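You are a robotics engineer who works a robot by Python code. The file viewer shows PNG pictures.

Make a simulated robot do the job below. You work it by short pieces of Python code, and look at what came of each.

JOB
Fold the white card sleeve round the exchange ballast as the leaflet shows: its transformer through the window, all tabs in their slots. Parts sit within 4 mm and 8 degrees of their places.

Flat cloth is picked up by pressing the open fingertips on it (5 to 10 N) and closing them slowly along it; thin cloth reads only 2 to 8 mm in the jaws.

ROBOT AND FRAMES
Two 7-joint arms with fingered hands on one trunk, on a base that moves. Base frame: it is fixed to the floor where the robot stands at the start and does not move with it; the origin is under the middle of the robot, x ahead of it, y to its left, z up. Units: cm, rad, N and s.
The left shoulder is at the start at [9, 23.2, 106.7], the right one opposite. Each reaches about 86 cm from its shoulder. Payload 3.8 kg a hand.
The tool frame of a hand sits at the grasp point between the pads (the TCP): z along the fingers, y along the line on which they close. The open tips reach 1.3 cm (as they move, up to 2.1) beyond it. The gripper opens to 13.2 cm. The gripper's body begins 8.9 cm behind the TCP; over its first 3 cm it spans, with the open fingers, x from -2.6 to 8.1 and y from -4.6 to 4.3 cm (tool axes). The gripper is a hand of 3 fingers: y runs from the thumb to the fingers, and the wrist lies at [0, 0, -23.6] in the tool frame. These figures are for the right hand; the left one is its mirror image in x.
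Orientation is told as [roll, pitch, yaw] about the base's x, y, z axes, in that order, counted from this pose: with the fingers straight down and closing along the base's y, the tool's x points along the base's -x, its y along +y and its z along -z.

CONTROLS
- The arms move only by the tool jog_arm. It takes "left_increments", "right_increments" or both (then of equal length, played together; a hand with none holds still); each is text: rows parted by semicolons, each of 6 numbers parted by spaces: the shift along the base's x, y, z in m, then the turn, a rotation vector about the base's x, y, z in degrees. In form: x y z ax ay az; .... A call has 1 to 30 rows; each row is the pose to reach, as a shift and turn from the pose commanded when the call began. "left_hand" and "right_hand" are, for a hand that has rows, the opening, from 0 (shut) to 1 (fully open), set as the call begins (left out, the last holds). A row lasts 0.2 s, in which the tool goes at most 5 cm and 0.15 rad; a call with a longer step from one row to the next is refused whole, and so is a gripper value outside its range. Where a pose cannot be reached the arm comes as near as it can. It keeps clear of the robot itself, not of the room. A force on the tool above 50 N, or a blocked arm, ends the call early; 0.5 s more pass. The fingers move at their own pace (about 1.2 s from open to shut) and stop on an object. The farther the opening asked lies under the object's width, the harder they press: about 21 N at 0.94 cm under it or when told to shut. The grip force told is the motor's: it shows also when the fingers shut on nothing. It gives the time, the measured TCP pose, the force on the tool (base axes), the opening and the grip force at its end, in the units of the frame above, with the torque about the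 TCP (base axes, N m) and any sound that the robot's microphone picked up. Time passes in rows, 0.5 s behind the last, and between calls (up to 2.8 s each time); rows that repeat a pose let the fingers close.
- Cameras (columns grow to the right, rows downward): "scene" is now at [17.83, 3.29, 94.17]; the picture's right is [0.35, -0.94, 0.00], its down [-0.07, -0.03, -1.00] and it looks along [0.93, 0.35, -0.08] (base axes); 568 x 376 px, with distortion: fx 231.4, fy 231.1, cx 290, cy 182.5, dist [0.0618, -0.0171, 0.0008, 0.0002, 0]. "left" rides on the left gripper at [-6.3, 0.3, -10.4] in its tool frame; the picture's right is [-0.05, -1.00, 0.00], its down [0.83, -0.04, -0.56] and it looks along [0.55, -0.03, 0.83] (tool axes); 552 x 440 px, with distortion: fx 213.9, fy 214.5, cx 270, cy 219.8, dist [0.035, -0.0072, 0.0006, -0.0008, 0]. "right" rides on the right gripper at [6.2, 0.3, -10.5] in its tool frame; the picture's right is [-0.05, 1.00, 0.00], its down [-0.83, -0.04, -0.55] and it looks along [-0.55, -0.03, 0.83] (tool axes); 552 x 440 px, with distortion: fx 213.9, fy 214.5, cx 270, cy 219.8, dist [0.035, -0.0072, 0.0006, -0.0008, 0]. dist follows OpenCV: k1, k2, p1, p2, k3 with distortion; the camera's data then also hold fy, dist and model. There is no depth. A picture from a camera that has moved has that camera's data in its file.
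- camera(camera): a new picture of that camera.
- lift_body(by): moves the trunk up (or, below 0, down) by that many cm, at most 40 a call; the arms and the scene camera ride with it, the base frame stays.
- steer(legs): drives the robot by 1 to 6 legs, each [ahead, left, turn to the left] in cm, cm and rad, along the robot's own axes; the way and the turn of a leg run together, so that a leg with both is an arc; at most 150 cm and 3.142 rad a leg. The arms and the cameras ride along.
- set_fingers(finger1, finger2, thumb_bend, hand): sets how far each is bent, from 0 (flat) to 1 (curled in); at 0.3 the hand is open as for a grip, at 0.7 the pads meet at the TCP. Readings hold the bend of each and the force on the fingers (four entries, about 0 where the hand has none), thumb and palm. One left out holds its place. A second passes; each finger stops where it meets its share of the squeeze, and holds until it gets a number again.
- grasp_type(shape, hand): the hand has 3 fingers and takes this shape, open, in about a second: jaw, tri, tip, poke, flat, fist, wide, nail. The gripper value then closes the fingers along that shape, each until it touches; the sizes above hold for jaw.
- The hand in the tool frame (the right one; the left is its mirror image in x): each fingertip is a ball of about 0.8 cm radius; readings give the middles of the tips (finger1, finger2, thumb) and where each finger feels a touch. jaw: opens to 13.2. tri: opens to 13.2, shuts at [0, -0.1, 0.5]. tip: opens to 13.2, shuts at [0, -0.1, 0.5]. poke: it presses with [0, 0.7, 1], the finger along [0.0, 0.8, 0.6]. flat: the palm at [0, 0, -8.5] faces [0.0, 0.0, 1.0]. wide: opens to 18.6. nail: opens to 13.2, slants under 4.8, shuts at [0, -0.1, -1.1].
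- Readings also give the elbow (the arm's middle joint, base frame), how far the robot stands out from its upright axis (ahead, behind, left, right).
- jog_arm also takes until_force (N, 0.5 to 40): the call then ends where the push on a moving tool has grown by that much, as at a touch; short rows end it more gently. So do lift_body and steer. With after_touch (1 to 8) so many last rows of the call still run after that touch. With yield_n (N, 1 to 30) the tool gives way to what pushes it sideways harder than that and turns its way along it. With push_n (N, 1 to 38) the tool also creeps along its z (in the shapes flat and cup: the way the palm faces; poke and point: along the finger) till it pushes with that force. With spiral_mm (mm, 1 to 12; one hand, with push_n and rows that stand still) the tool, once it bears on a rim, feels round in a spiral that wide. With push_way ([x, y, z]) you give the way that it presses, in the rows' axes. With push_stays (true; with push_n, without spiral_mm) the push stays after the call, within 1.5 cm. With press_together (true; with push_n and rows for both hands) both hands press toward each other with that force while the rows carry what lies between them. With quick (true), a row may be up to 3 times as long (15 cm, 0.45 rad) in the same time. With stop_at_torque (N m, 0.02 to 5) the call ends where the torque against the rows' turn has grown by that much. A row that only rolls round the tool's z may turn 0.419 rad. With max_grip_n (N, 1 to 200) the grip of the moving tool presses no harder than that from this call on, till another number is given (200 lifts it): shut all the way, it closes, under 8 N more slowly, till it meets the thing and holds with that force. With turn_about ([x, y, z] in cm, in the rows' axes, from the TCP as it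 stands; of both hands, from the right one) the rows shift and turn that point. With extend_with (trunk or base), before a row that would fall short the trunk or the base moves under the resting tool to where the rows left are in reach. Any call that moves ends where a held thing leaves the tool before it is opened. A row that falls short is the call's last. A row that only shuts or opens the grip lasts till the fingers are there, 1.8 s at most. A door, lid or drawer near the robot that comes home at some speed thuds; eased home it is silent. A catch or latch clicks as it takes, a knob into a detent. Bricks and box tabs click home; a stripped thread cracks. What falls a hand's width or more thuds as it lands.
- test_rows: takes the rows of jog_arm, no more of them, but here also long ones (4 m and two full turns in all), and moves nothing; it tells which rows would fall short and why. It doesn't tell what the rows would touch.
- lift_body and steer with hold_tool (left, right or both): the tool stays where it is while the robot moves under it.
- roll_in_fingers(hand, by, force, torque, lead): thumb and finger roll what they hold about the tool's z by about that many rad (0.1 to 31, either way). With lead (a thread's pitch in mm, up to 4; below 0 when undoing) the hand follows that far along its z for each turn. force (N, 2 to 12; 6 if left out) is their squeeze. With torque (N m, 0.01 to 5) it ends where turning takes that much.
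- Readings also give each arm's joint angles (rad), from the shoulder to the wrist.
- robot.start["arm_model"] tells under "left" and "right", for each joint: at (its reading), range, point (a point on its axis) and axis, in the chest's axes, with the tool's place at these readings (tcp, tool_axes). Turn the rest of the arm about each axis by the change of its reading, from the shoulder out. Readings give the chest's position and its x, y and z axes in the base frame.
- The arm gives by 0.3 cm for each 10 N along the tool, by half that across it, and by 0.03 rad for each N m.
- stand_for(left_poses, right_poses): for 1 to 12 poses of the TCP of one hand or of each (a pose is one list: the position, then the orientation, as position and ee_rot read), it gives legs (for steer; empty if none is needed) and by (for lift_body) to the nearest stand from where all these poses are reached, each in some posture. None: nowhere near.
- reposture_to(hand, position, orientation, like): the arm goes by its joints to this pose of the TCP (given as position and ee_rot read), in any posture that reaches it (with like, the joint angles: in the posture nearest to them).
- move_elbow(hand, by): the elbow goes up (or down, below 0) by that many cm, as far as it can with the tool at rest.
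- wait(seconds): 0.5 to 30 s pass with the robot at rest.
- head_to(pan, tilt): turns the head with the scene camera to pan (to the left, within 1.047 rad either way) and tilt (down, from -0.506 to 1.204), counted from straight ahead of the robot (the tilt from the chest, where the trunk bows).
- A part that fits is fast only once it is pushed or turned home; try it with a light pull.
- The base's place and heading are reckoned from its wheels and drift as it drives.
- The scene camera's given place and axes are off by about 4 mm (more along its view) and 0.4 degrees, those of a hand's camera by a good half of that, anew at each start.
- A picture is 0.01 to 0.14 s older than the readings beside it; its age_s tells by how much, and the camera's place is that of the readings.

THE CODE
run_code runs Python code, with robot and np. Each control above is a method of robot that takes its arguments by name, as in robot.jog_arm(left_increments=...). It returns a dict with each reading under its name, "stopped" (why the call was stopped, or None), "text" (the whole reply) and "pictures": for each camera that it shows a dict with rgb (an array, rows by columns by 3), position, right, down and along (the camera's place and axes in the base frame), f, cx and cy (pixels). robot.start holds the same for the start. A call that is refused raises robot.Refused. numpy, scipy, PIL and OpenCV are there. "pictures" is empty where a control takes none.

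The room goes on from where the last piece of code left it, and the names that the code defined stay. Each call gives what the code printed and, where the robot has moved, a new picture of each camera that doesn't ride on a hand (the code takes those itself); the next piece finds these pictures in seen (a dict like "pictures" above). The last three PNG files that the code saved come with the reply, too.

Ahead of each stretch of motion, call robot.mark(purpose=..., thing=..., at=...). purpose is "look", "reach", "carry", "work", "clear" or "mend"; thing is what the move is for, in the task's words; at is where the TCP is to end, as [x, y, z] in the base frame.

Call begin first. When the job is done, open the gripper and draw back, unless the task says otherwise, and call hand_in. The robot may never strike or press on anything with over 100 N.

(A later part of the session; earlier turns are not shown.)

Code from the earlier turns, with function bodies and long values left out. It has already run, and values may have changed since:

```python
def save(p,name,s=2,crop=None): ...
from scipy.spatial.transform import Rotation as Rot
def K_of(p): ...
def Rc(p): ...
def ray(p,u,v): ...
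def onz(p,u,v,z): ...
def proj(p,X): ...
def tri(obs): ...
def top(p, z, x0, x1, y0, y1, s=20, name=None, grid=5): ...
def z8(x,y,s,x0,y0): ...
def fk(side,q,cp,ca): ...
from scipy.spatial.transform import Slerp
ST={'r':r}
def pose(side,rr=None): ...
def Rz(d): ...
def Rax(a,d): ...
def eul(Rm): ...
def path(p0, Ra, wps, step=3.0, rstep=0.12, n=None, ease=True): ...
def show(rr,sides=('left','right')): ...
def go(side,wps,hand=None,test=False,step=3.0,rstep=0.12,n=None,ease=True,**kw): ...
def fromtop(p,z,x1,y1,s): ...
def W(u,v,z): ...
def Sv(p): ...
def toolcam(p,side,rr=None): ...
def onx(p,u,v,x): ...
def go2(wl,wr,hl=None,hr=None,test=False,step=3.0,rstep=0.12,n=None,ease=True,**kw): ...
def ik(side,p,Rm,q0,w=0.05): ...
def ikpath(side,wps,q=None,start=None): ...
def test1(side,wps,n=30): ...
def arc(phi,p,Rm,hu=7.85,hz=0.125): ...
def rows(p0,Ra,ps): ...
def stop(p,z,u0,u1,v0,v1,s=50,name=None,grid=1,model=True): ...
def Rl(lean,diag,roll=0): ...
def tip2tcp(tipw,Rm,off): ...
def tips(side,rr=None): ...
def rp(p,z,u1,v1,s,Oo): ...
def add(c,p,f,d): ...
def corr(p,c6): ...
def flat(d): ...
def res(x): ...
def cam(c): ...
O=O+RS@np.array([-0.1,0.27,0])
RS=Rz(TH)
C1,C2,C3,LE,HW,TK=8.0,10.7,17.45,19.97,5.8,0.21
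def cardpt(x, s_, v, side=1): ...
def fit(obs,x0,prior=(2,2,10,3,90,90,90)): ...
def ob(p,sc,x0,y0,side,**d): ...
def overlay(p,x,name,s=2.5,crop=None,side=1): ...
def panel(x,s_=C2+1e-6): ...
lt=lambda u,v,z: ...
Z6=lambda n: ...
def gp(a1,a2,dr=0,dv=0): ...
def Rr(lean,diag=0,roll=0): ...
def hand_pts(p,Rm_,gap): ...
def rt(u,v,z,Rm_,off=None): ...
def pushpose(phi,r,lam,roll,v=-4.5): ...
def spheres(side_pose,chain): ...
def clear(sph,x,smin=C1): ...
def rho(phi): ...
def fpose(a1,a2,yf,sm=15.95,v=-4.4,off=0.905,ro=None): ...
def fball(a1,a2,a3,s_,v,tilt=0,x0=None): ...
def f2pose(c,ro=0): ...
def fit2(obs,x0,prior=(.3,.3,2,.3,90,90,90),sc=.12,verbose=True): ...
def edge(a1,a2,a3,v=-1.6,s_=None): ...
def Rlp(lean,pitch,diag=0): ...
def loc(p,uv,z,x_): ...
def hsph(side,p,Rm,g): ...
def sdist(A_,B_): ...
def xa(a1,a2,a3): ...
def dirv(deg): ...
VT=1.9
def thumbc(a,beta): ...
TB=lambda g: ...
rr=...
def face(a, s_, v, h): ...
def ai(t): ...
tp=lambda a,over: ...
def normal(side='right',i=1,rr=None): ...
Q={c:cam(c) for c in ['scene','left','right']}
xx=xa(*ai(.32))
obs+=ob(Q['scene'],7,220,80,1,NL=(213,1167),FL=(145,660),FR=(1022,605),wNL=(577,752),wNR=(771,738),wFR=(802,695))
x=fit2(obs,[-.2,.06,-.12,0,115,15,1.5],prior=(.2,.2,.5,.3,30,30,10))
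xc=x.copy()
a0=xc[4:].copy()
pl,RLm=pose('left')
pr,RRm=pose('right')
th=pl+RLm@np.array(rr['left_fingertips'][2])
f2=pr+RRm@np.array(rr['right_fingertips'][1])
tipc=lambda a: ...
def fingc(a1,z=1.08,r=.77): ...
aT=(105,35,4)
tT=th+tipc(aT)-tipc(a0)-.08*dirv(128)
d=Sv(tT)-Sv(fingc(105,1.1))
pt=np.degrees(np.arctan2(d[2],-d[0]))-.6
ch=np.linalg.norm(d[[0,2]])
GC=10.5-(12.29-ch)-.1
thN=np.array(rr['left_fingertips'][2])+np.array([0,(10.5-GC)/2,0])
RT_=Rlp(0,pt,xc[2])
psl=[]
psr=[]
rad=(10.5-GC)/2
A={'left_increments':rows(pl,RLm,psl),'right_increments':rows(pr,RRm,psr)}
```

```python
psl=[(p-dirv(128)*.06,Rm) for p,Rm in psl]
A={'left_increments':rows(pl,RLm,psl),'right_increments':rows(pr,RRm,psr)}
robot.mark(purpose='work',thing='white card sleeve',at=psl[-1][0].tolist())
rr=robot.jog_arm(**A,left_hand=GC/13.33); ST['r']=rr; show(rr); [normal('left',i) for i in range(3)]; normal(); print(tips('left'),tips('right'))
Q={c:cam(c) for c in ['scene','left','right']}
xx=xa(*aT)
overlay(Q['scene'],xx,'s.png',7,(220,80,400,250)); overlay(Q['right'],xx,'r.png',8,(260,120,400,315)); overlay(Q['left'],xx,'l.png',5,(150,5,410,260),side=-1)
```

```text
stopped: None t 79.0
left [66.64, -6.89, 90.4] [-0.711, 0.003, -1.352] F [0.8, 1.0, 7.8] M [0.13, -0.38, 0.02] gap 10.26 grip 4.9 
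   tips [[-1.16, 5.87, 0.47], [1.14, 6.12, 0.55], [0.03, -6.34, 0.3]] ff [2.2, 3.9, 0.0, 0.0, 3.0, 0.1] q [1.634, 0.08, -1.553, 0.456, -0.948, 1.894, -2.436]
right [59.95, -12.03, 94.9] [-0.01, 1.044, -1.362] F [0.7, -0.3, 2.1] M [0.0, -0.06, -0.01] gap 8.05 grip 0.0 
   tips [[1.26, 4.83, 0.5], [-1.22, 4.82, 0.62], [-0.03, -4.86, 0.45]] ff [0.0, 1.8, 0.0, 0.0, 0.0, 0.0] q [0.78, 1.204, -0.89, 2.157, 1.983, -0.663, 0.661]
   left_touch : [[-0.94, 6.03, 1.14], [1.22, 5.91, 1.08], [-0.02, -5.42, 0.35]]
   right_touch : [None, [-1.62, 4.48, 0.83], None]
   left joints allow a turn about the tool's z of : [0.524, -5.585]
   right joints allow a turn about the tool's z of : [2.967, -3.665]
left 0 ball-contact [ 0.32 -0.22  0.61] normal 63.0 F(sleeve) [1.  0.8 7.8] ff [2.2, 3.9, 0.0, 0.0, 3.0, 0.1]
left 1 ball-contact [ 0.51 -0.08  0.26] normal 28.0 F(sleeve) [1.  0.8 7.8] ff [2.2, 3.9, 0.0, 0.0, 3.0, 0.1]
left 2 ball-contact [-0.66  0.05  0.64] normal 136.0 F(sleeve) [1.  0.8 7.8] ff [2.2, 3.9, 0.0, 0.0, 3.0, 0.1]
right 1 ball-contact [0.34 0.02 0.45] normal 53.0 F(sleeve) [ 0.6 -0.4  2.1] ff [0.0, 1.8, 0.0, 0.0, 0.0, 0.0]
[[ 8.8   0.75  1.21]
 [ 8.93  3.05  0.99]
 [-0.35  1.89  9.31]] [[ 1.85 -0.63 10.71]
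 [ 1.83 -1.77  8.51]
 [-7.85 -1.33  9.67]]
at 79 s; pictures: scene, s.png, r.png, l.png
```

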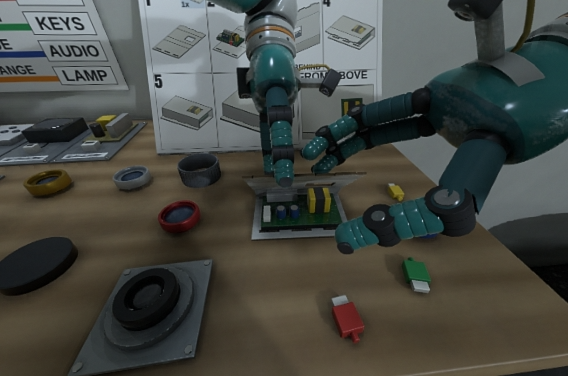

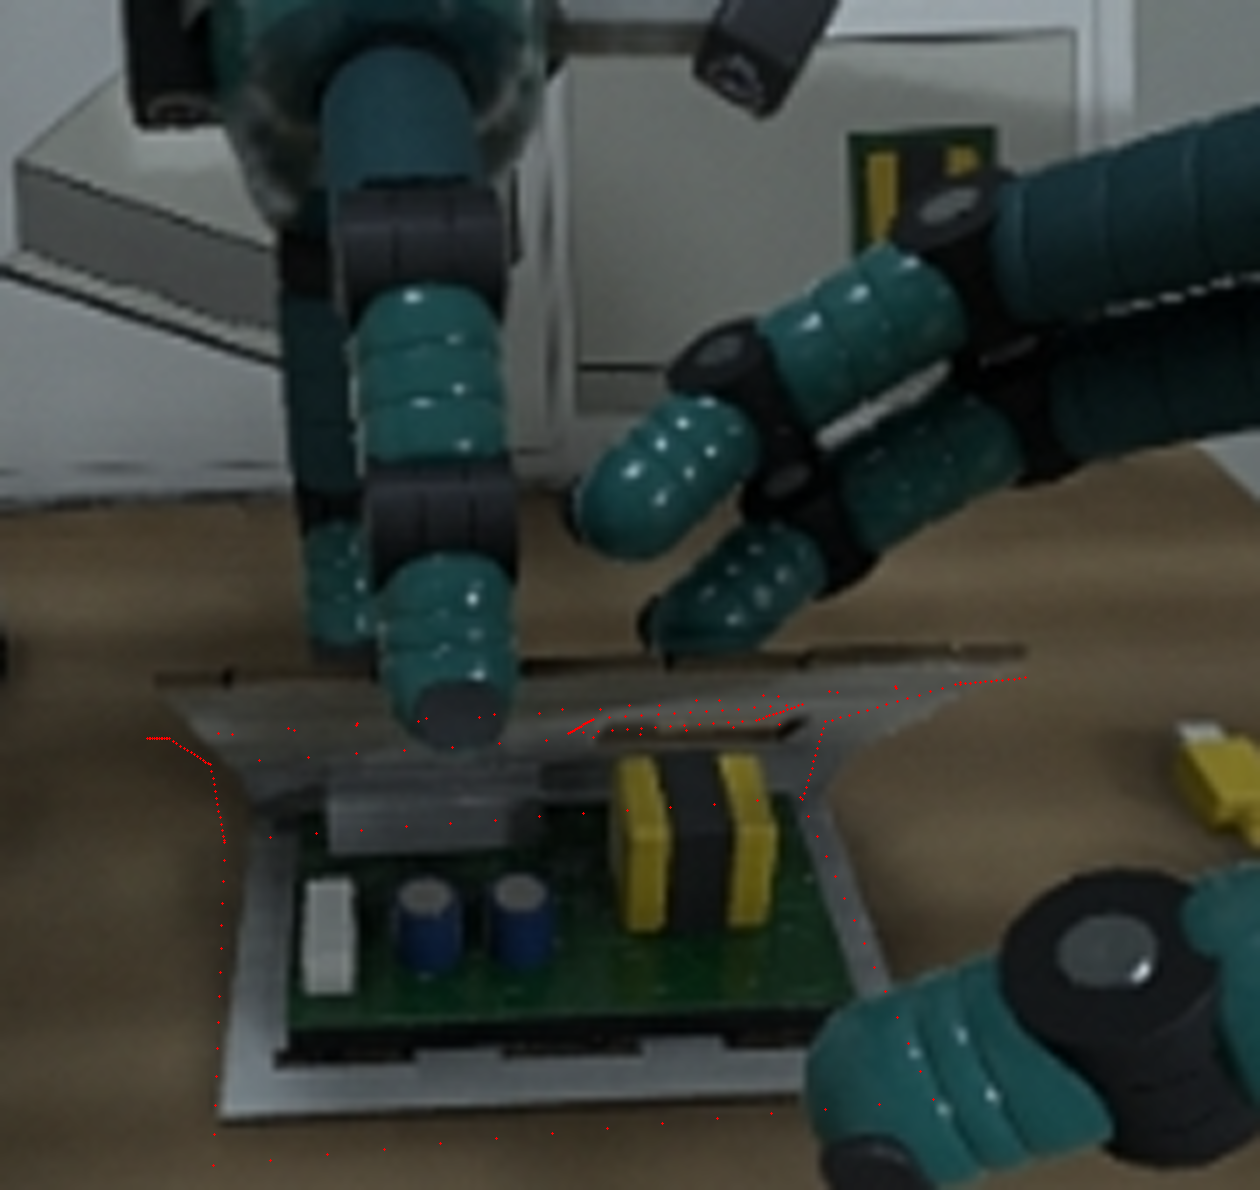

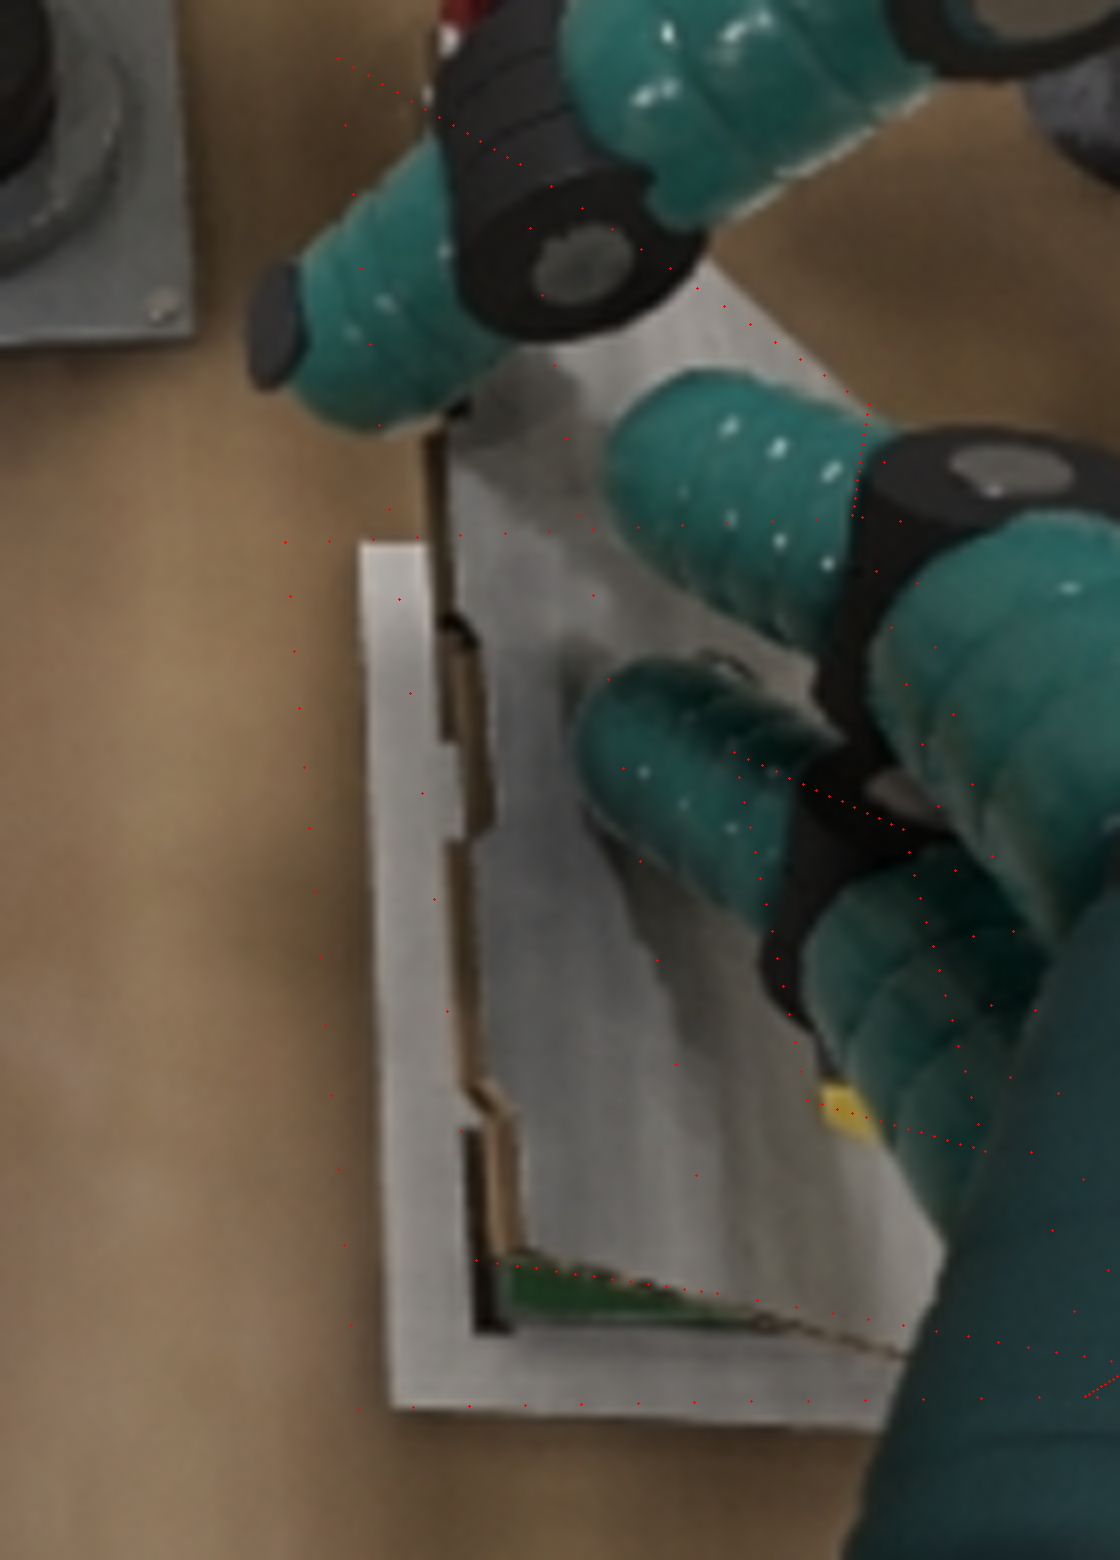

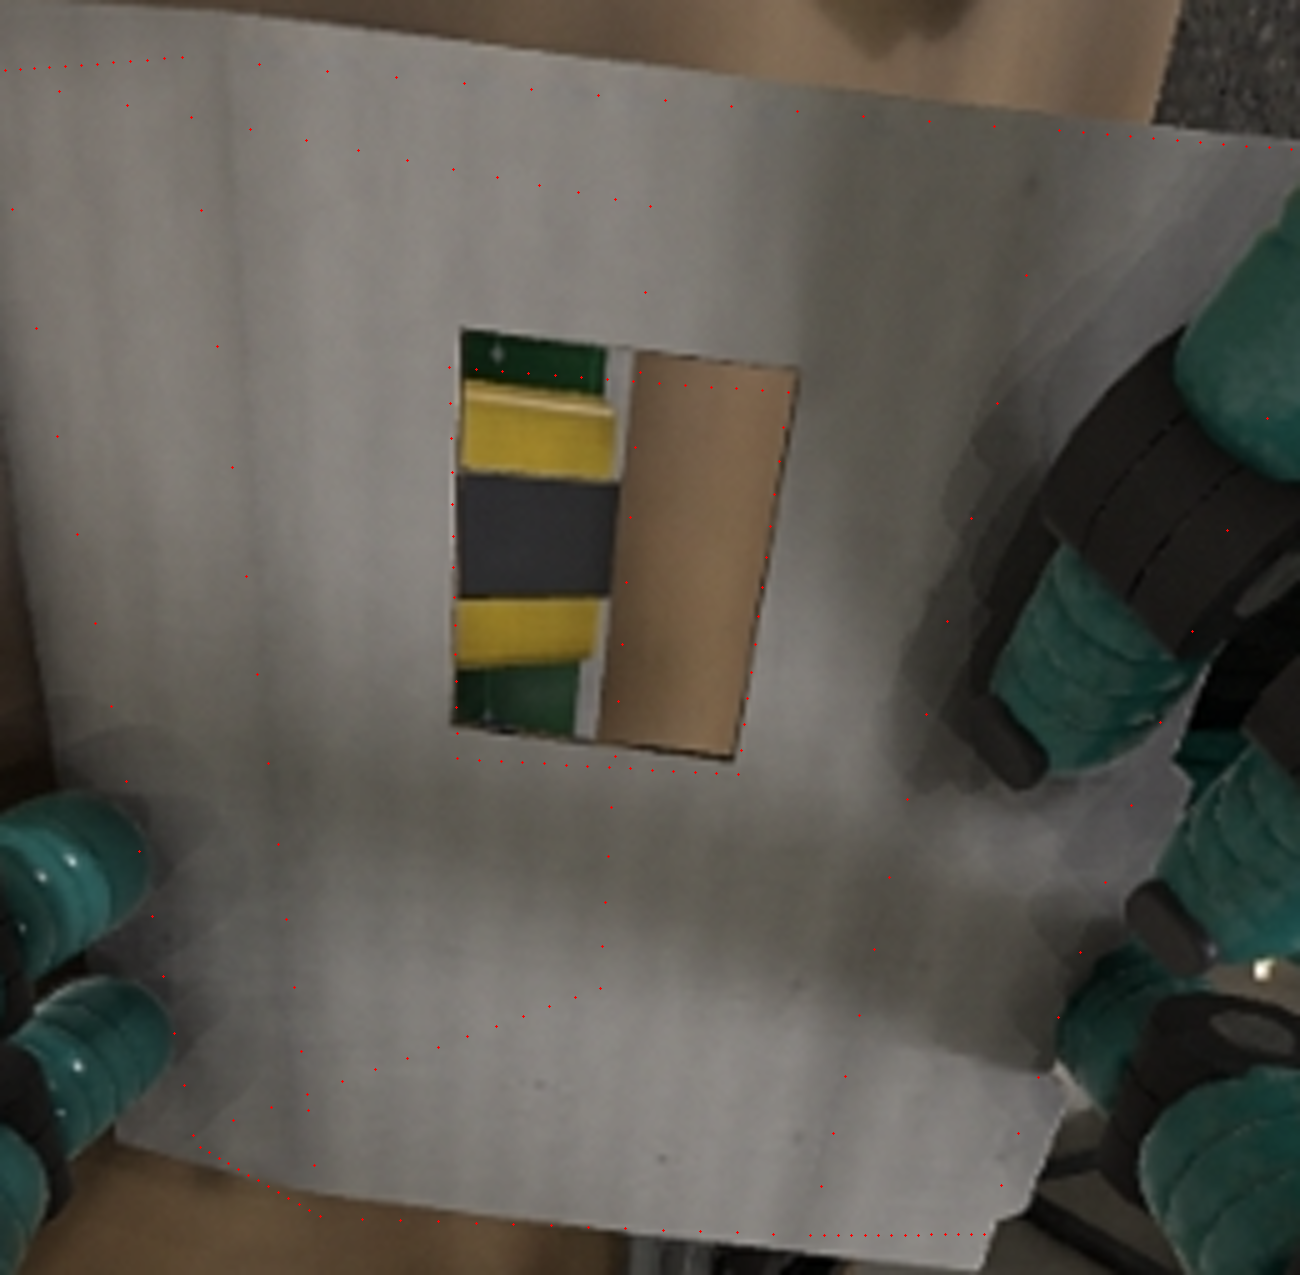

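```python
obs=ob(Q['left'],5,150,5,-1,c2R=(225,12),wNR=(461,328),wFR=(802,370),wNL=(450,724),wFL=(736,763),k1L=(115,1138),c2L=(290,1190),FL=(981,1270))
obs+=ob(Q['right'],8,260,120,1,NL=(359,543),NR=(392,1407),FR=(493,1250))+ob(Q['right'],8,260,120,-1,FR=(527,1250))
obs+=ob(Q['scene'],7,220,80,1,NL=(220,1117),FL=(160,688),FR=(1024,658),wNL=(590,745),wNR=(788,739),wFR=(810,718))
x=fit2(obs,[.5,.06,-2,0,120,15,1.5],prior=(1,1,5,1,30,30,10))
print(Sv(cardpt(x,LE,1.9,-1)),Sv(cardpt(x,LE,1.9,1)),tips('left')[2])
for nm,p,sc,x0,y0,pts in [('right',Q['right'],8,260,120,dict(NL=((359,543),.25),NR=((392,1407),.25),s3F=((476,1332),.25),s3B=((513,1332),.25),bFR=((508,1313),.81)))]:
    print(nm,{k:loc(p,z8(*v,sc,x0,y0),z,x)[:2].tolist() for k,(v,z) in pts.items()})
overlay(Q['scene'],x,'s.png',10,(235,145,375,255)); overlay(Q['left'],x,'l.png',4,(120,0,430,270),side=-1); save(Q['right'],'r.png',2.5)
```

```text
x [ 4.9000e-01  1.2000e-01 -3.7000e+00 -4.0000e-02  1.2345e+02  1.1890e+01
  1.9900e+00] sd [0.08 0.07 0.16 0.53 1.27 1.97 3.04] rms 0.83 cam offs [ 0.03 -0.05 -0.08 -0.   -0.    0.02 -0.03  0.05  0.1 ]
[('c2R', [-0.1, -0.6]), ('wNR', [0.5, -0.1]), ('wFR', [-0.5, 0.0]), ('wNL', [0.5, 0.1]), ('wFL', [-0.5, -0.5]), ('k1L', [0.7, 1.0]), ('c2L', [0.9, 0.0]), ('FL', [-1.5, 0.6]), ('NL', [0.1, -0.1]), ('NR', [-0.5, 0.3]), ('FR', [0.6, 0.2]), ('FR', [-0.4, -0.3]), ('NL', [0.1, -0.3]), ('FL', [-0.7, 0.0]), ('FR', [0.6, 0.3]), ('wNL', [-0.0, 0.3]), ('wNR', [-1.3, 0.2]), ('wFR', [1.0, -0.8])]
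[0.54784903 2.01985093 8.88750421] [0.40569944 2.02904575 8.73320272] [-0.35  1.89  9.31]
right {'NL': [-0.02, 5.75], 'NR': [0.03, -5.78], 's3F': [1.01, -4.94], 's3B': [1.42, -4.92], 'bFR': [1.27, -4.81]}
at 79 s; pictures: s.png, l.png, r.png
```

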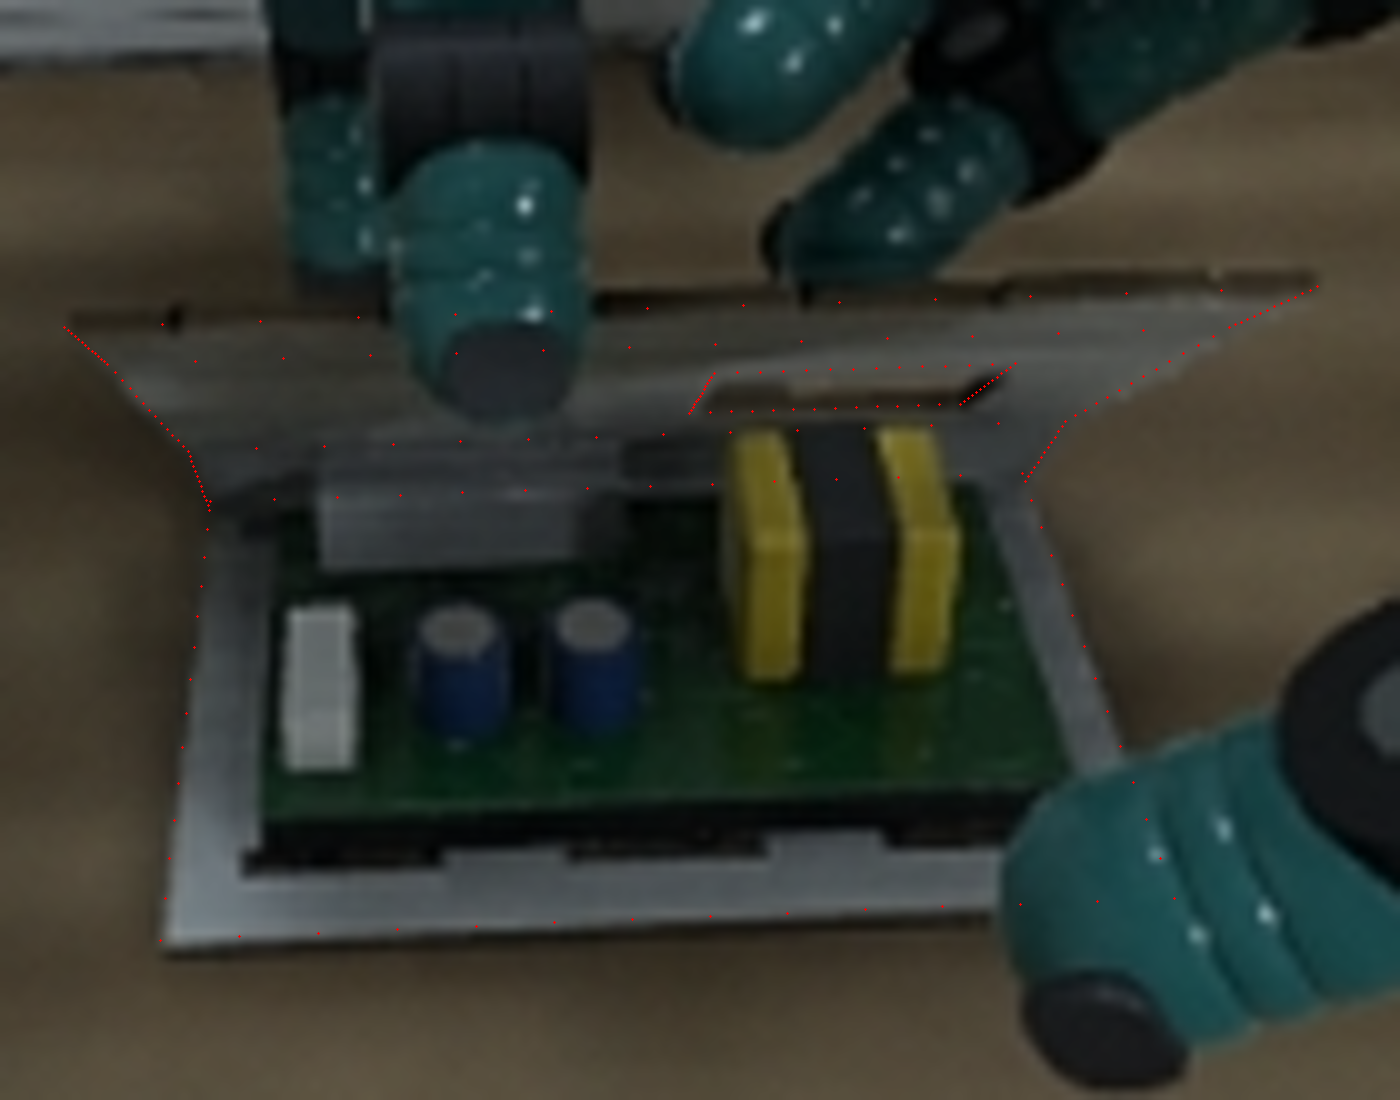

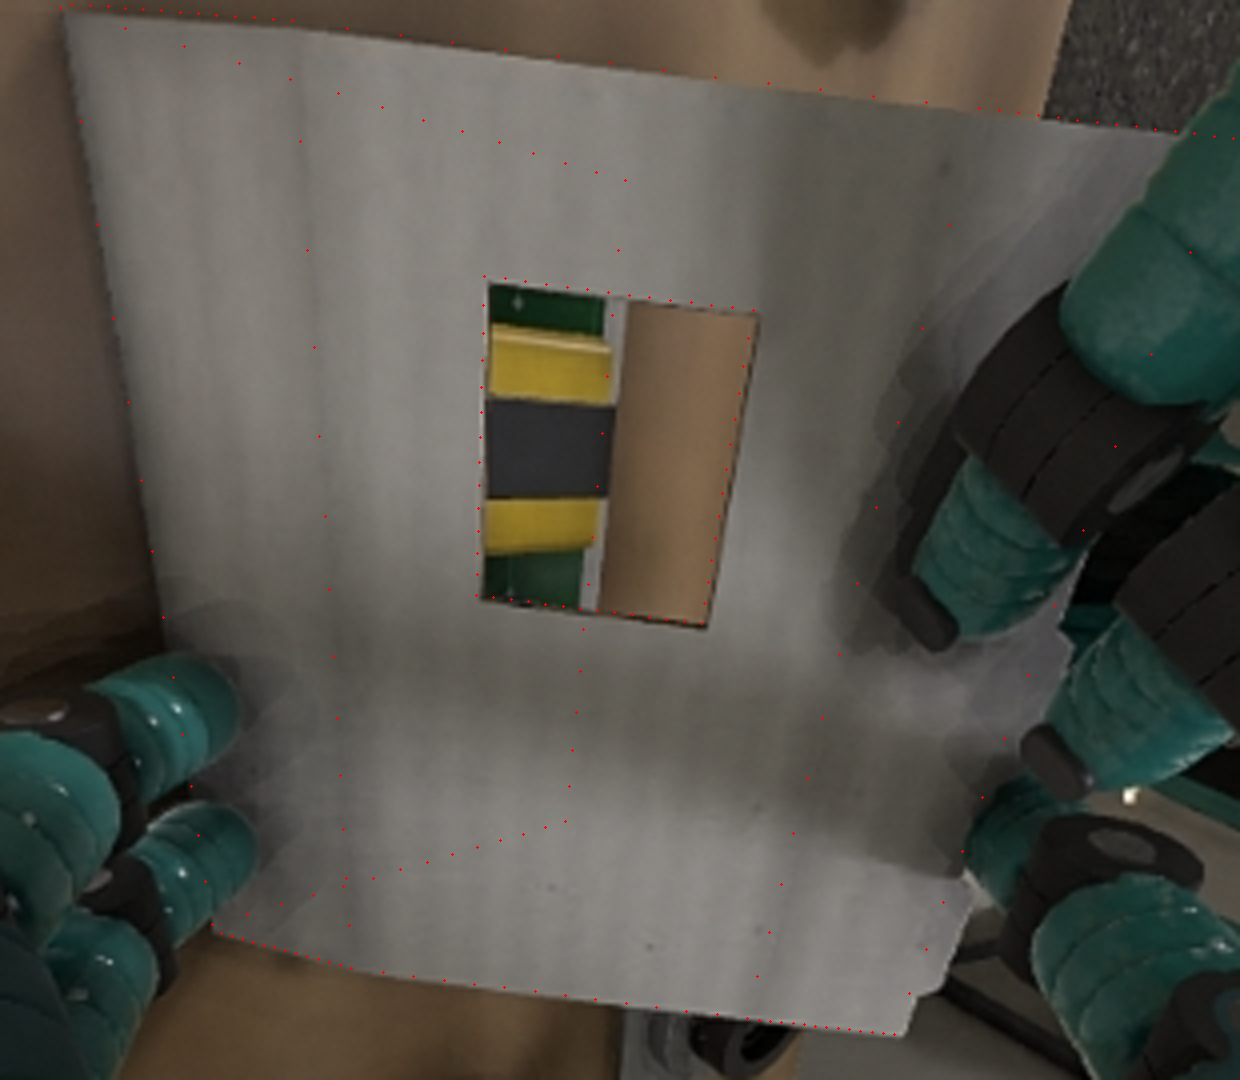

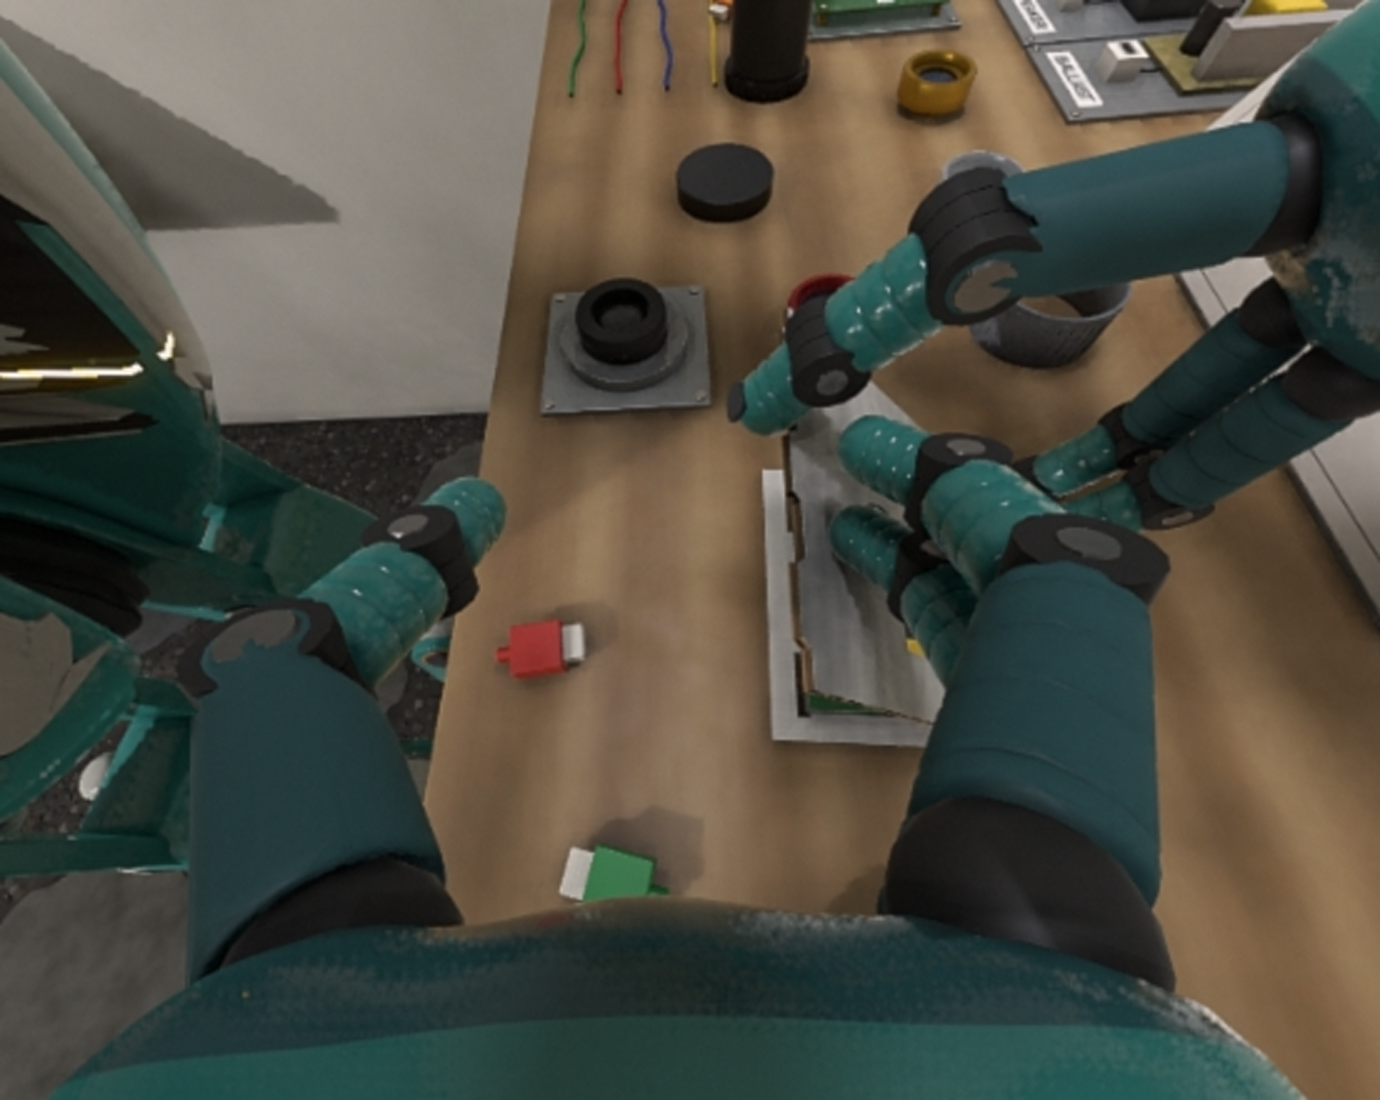

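```python
xc=x.copy(); xc[3]=0
def Cw(u,v,z): return O+RS@(np.array([xc[0],xc[1],0])+Rz(xc[2])@np.array([u,v,z]))
def Cv(p): return Rz(-xc[2])@(Sv(p)-np.array([xc[0],xc[1],0]))
def ctips(side): 
    p,Rm=pose(side); return np.array([Cv(p+Rm@np.array(t)) for t in ST['r'][side+'_fingertips']]).round(2)
print(ctips('left'),ctips('right'))
pl,RLm=pose('left'); pr,RRm=pose('right')
RH=Rr(56,-30+xc[2]); print((RS.T@RH).round(2))
F2=np.array([-1.19,4.83,.48]); f2=pr+RRm@F2
sl=Slerp([0,1],Rot.from_matrix([RRm,RH]))
wp=[((1.3,-1.9,9.3),0),((.45,-2.1,10.35),.1),((-1,-2.1,10.2),.3),((-2.2,-1.8,8.3),.55),((-2.2,-1.2,4.5),.9),((-1.2,-.8,2.5),1),((.3,-.6,1.75),1)]
wps=[(Cw(*c)-sl(k).as_matrix()@F2,sl(k).as_matrix()) for c,k in wp]
psr=path(pr,RRm,wps,step=1.35,rstep=.09)
SL=hsph('left',pl,RLm,10.3)
for p,Rm in psr:
    S=hsph('right',p,Rm,8); print(Cv(p+Rm@F2).round(1),'card',round(clear(S,xc),2),'hand',sdist(S,SL),'thumb',Sv(p+Rm@np.array([0,-4.86,.45])).round(1),'low2',round(min(c[2]-r for c,r in S[15:])-O[2],1))
print(robot.test_rows(right_increments=rows(pr,RRm,psr))['text'][:300])
```

```text
[[ 8.25  1.16  1.21]
 [ 8.23  3.47  0.99]
 [-0.95  1.71  9.31]] [[ 1.4  -0.66 10.71]
 [ 1.46 -1.8   8.51]
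 [-8.23 -1.98  9.67]]
[[ 0.31  0.83  0.46]
 [ 0.47 -0.55  0.69]
 [ 0.83  0.   -0.56]]
[ 1.4 -1.9  9. ] card 0.24 hand (0.55, (15, 36)) thumb [-8.  -1.3 10.1] low2 9.2
[ 0.9 -2.   9.8] card 0.48 hand (0.68, (15, 36)) thumb [-8.4 -1.1 10.9] low2 10.0
[-0.1 -2.1 10.3] card 0.4 hand (1.08, (15, 36)) thumb [-9.3 -0.4 11.4] low2 10.5
[-1.1 -2.1 10.1] card 0.42 hand (1.43, (15, 34)) thumb [-10.1   0.5  11.2] low2 10.3
[-1.7 -1.9  9. ] card 0.42 hand (1.21, (15, 32)) thumb [-10.5   1.4  10.1] low2 9.2
[-2.2 -1.8  8. ] card 0.65 hand (0.9, (15, 30)) thumb [-10.7   2.3   9.1] low2 8.2
[-2.2 -1.6  6.8] card 0.47 hand (0.52, (15, 30)) thumb [-10.4   3.1   7.9] low2 7.0
[-2.2 -1.4  5.6] card 0.35 hand (0.76, (15, 30)) thumb [-10.1   3.8   6.7] low2 5.8
[-2.2 -1.2  4.4] card 0.8 hand (1.46, (15, 30)) thumb [-9.8  4.5  5.5] low2 4.6
[-1.6 -1.   3.4] card 0.91 hand (2.09, (17, 30)) thumb [-9.   5.   4.4] low2 3.5
[-1.  -0.8  2.4] card 0.91 hand (2.72, (18, 30)) thumb [-8.2  5.3  3.4] low2 2.5
[-0.1 -0.7  2. ] card 0.62 hand (3.07, (21, 30)) thumb [-7.4  5.4  3. ] low2 2.1
[ 0.3 -0.6  1.8] card 0.5 hand (3.23, (21, 30)) thumb [-7.   5.4  2.8] low2 1.9
every row is in reach
right fingertips at the last pose, as now bent (base frame): [[63.8, -8.9, 88.6], [63.3, -10.0, 86.6], [54.5, -6.1, 87.7]]
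at 79 s; pictures: scene
```

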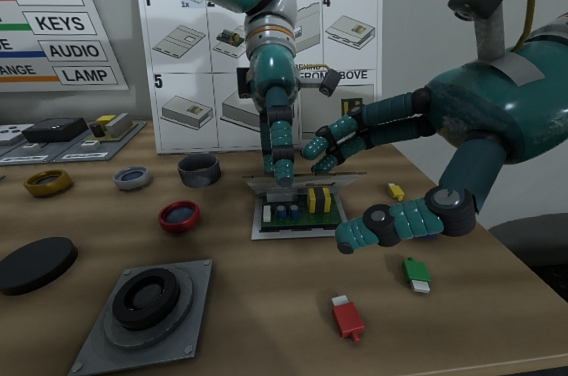

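```python
wp=[((1.4,-2.1,9.5),0),((.4,-2.3,10.7),.1),((-1.3,-2.4,10.5),.3),((-2.8,-2.3,8.3),.55),((-2.8,-1.7,4.6),.9),((-1.5,-.9,2.4),1),((.3,-.6,1.6),1)]
wps=[(Cw(*c)-sl(k).as_matrix()@F2,sl(k).as_matrix()) for c,k in wp]
psr=path(pr,RRm,wps,step=1.5,rstep=.09)
print([(round(clear(hsph('right',p,Rm,8),xc),2),sdist(hsph('right',p,Rm,8),SL)[0]) for p,Rm in psr])
robot.mark(purpose='mend',thing='white card sleeve',at=psr[-1][0].tolist())
rr=robot.jog_arm(right_increments=rows(pr,RRm,psr)); ST['r']=rr; show(rr); [normal('left',i) for i in range(3)]; normal(); print(ctips('left'),ctips('right'))
Q={c:cam(c) for c in ['scene','left','right']}
overlay(Q['scene'],xc,'s.png',7,(220,80,400,250)); overlay(Q['right'],xc,'r.png',4,(220,70,500,330)); overlay(Q['left'],xc,'l.png',4,(120,0,430,270),side=-1)
```

```text
[(np.float64(0.32), 0.66), (np.float64(0.69), 0.85), (np.float64(0.75), 1.38), (np.float64(0.89), 1.94), (np.float64(0.86), 1.84), (np.float64(1.25), 1.68), (np.float64(1.08), 1.25), (np.float64(0.97), 1.39), (np.float64(1.27), 1.91), (np.float64(1.3), 2.4), (np.float64(1.13), 2.88), (np.float64(0.77), 3.18), (np.float64(0.61), 3.33)]
stopped: None t 82.0
left [66.62, -6.89, 90.43] [-0.712, 0.001, -1.352] F [2.4, 0.4, 5.9] M [0.07, -0.28, 0.01] gap 10.26 grip 6.4 
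   tips [[-1.16, 5.87, 0.47], [1.23, 6.0, 0.57], [-0.03, -6.26, 0.47]] ff [3.6, 4.5, 0.0, 0.1, 6.9, 0.0] q [1.634, 0.086, -1.552, 0.466, -0.946, 1.892, -2.433]
right [58.91, -8.2, 87.84] [-0.006, 0.983, -1.942] F [-0.3, 0.4, 0.7] M [0.02, 0.01, -0.03] gap 8.01 grip 0.0 
   tips [[1.26, 4.83, 0.5], [-1.18, 4.74, 0.51], [-0.03, -4.86, 0.45]] ff [0.0, 0.0, 0.1, 0.1, 0.1, 0.0] q [0.194, 0.578, -0.559, 2.377, 0.611, -1.04, 1.534]
   left_touch : [[-0.78, 5.99, 1.29], [1.41, 6.13, 1.3], [-0.01, -5.63, 0.13]]
   right joints allow a turn about the tool's z of : [1.745, -6.283]
left 0 ball-contact [ 0.45 -0.38  0.7 ] normal 57.0 F(sleeve) [ 2.4 -0.1  5.9] ff [3.6, 4.5, 0.0, 0.1, 6.9, 0.0]
left 1 ball-contact [ 0.38 -0.18  0.64] normal 59.0 F(sleeve) [ 2.4 -0.1  5.9] ff [3.6, 4.5, 0.0, 0.1, 6.9, 0.0]
left 2 ball-contact [-0.7  -0.02  0.15] normal 168.0 F(sleeve) [ 2.4 -0.1  5.9] ff [3.6, 4.5, 0.0, 0.1, 6.9, 0.0]
right 1 no touch
[[ 8.23  1.16  1.24]
 [ 8.1   3.54  1.08]
 [-1.01  1.66  9.16]] [[ 0.95  0.48  3.6 ]
 [ 0.2  -0.64  1.56]
 [-7.84  4.62  2.58]]
at 82 s; pictures: scene, s.png, r.png, l.png
```

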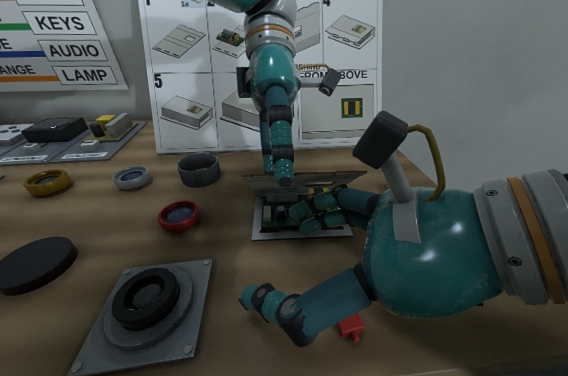

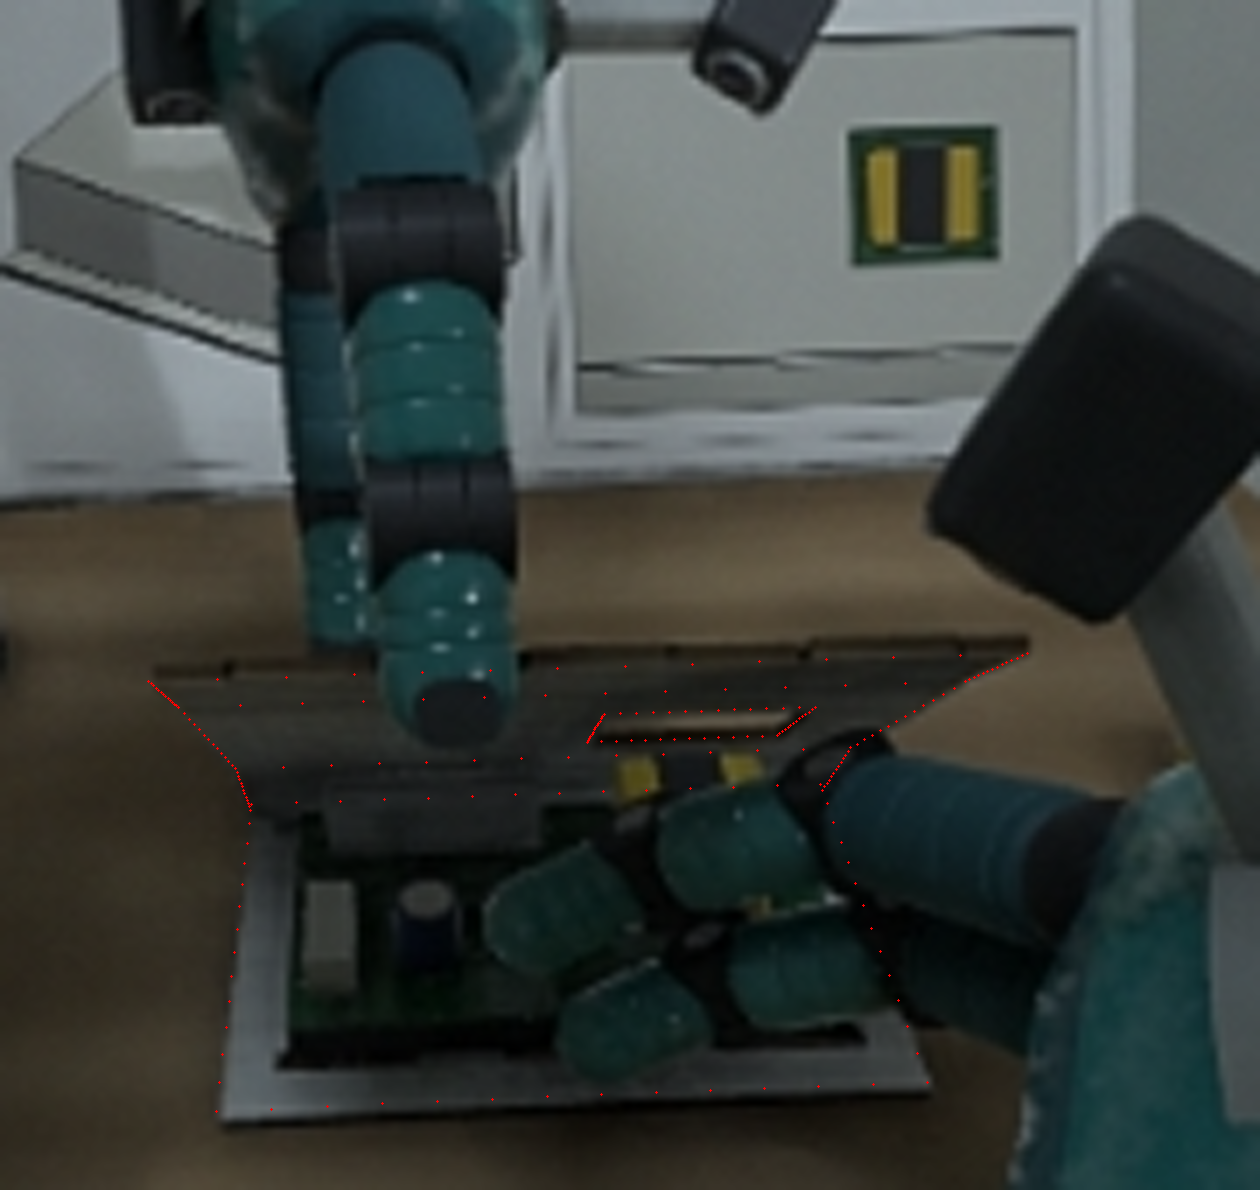

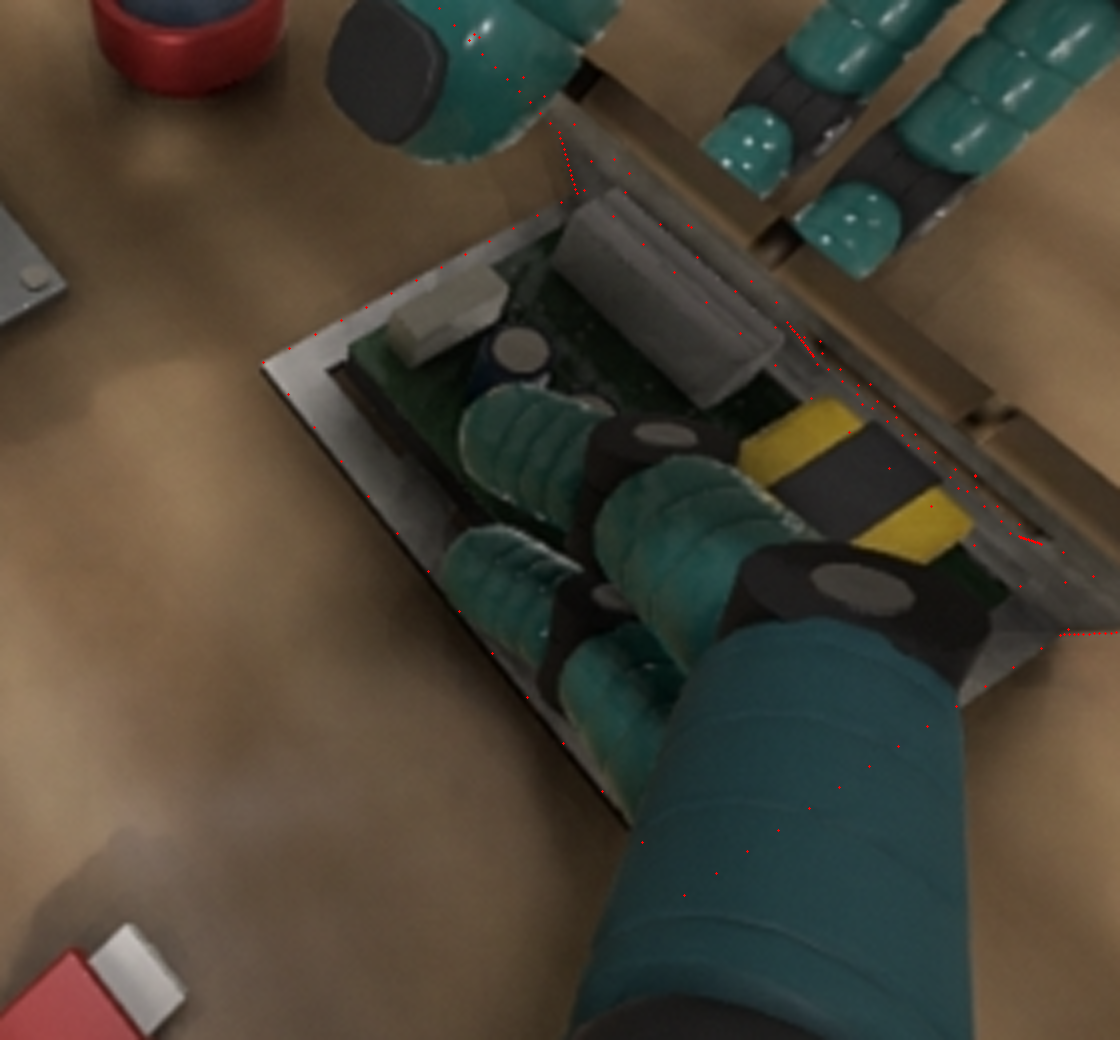

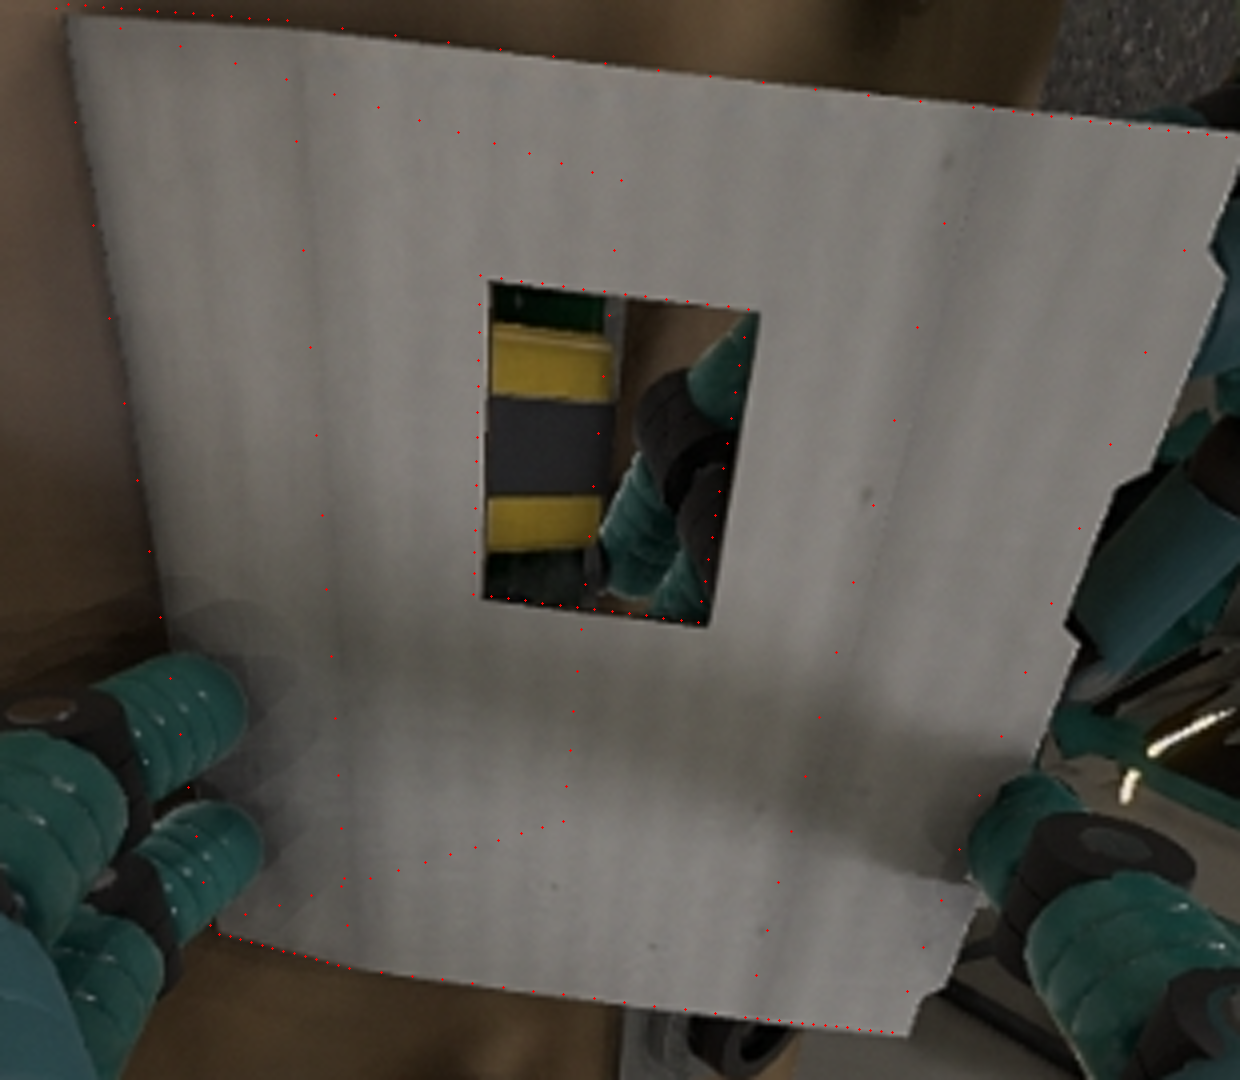

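```python
pr,RRm=pose('right'); f2=pr+RRm@np.array(rr['right_fingertips'][1]); d=Cw(.33,-.6,1.3)-f2
robot.mark(purpose='mend',thing='white card sleeve',at=(pr+d-np.array([0,0,.3])).tolist())
rr=robot.jog_arm(right_increments=rows(pr,RRm,[(pr+d,RRm)]*5),push_n=12,push_way=[0,0,-1],push_stays=True); ST['r']=rr; show(rr); [normal('left',i) for i in range(3)]; normal(); print(ctips('left'),ctips('right'))
Q={c:cam(c) for c in ['scene','left','right']}
overlay(Q['scene'],xc,'s.png',7,(220,80,400,250)); overlay(Q['right'],xc,'r.png',4,(220,70,500,330)); save(Q['left'],'l.png',4,(120,0,450,270))
```

```text
stopped: None t 83.4
left [66.59, -6.9, 90.43] [-0.71, 0.001, -1.352] F [1.4, 0.5, 7.9] M [0.09, -0.34, 0.0] gap 10.26 grip 5.8 
   tips [[-1.16, 5.87, 0.47], [1.23, 6.0, 0.57], [-0.03, -6.26, 0.47]] ff [4.0, 4.2, 0.0, 0.0, 6.7, 0.1] q [1.634, 0.086, -1.553, 0.466, -0.946, 1.89, -2.433]
right [59.05, -8.04, 87.33] [0.042, 0.989, -1.907] F [-1.4, -0.5, 11.5] M [-0.2, -0.56, -0.04] gap 7.94 grip 0.1 
   tips [[1.26, 4.83, 0.5], [-1.2, 4.71, 0.52], [-0.03, -4.86, 0.45]] ff [0.0, 12.2, 0.1, 0.0, 0.0, 0.0] q [0.182, 0.572, -0.571, 2.365, 0.579, -1.014, 1.513]
   left_mean force : [2.75, 0.4, 7.17]
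   left_touch : [[-0.78, 6.01, 1.28], [1.38, 6.06, 1.23], [0.06, -5.48, 0.21]]
   right_mean force : [-1.0, -0.42, 11.84]
   right_still pressing with : 12
   right_touch : [None, [-1.67, 4.9, 1.42], None]
   right joints allow a turn about the tool's z of : [1.745, -6.283]
left 0 ball-contact [ 0.42 -0.38  0.71] normal 59.0 F(sleeve) [1.5 0.2 7.9] ff [4.0, 4.2, 0.0, 0.0, 6.7, 0.1]
left 1 ball-contact [ 0.39 -0.15  0.54] normal 54.0 F(sleeve) [1.5 0.2 7.9] ff [4.0, 4.2, 0.0, 0.0, 6.7, 0.1]
left 2 ball-contact [-0.76 -0.09  0.31] normal 158.0 F(sleeve) [1.5 0.2 7.9] ff [4.0, 4.2, 0.0, 0.0, 6.7, 0.1]
right 1 ball-contact [-0.45 -0.29  0.88] normal 117.0 F(sleeve) [-1.5 -0.2 11.5] ff [0.0, 12.2, 0.1, 0.0, 0.0, 0.0]
[[ 8.2   1.15  1.25]
 [ 8.08  3.54  1.09]
 [-1.05  1.66  9.15]] [[ 1.09  0.6   3.22]
 [ 0.36 -0.52  1.15]
 [-7.66  4.78  1.95]]
at 83 s; pictures: scene, s.png, r.png, l.png
```

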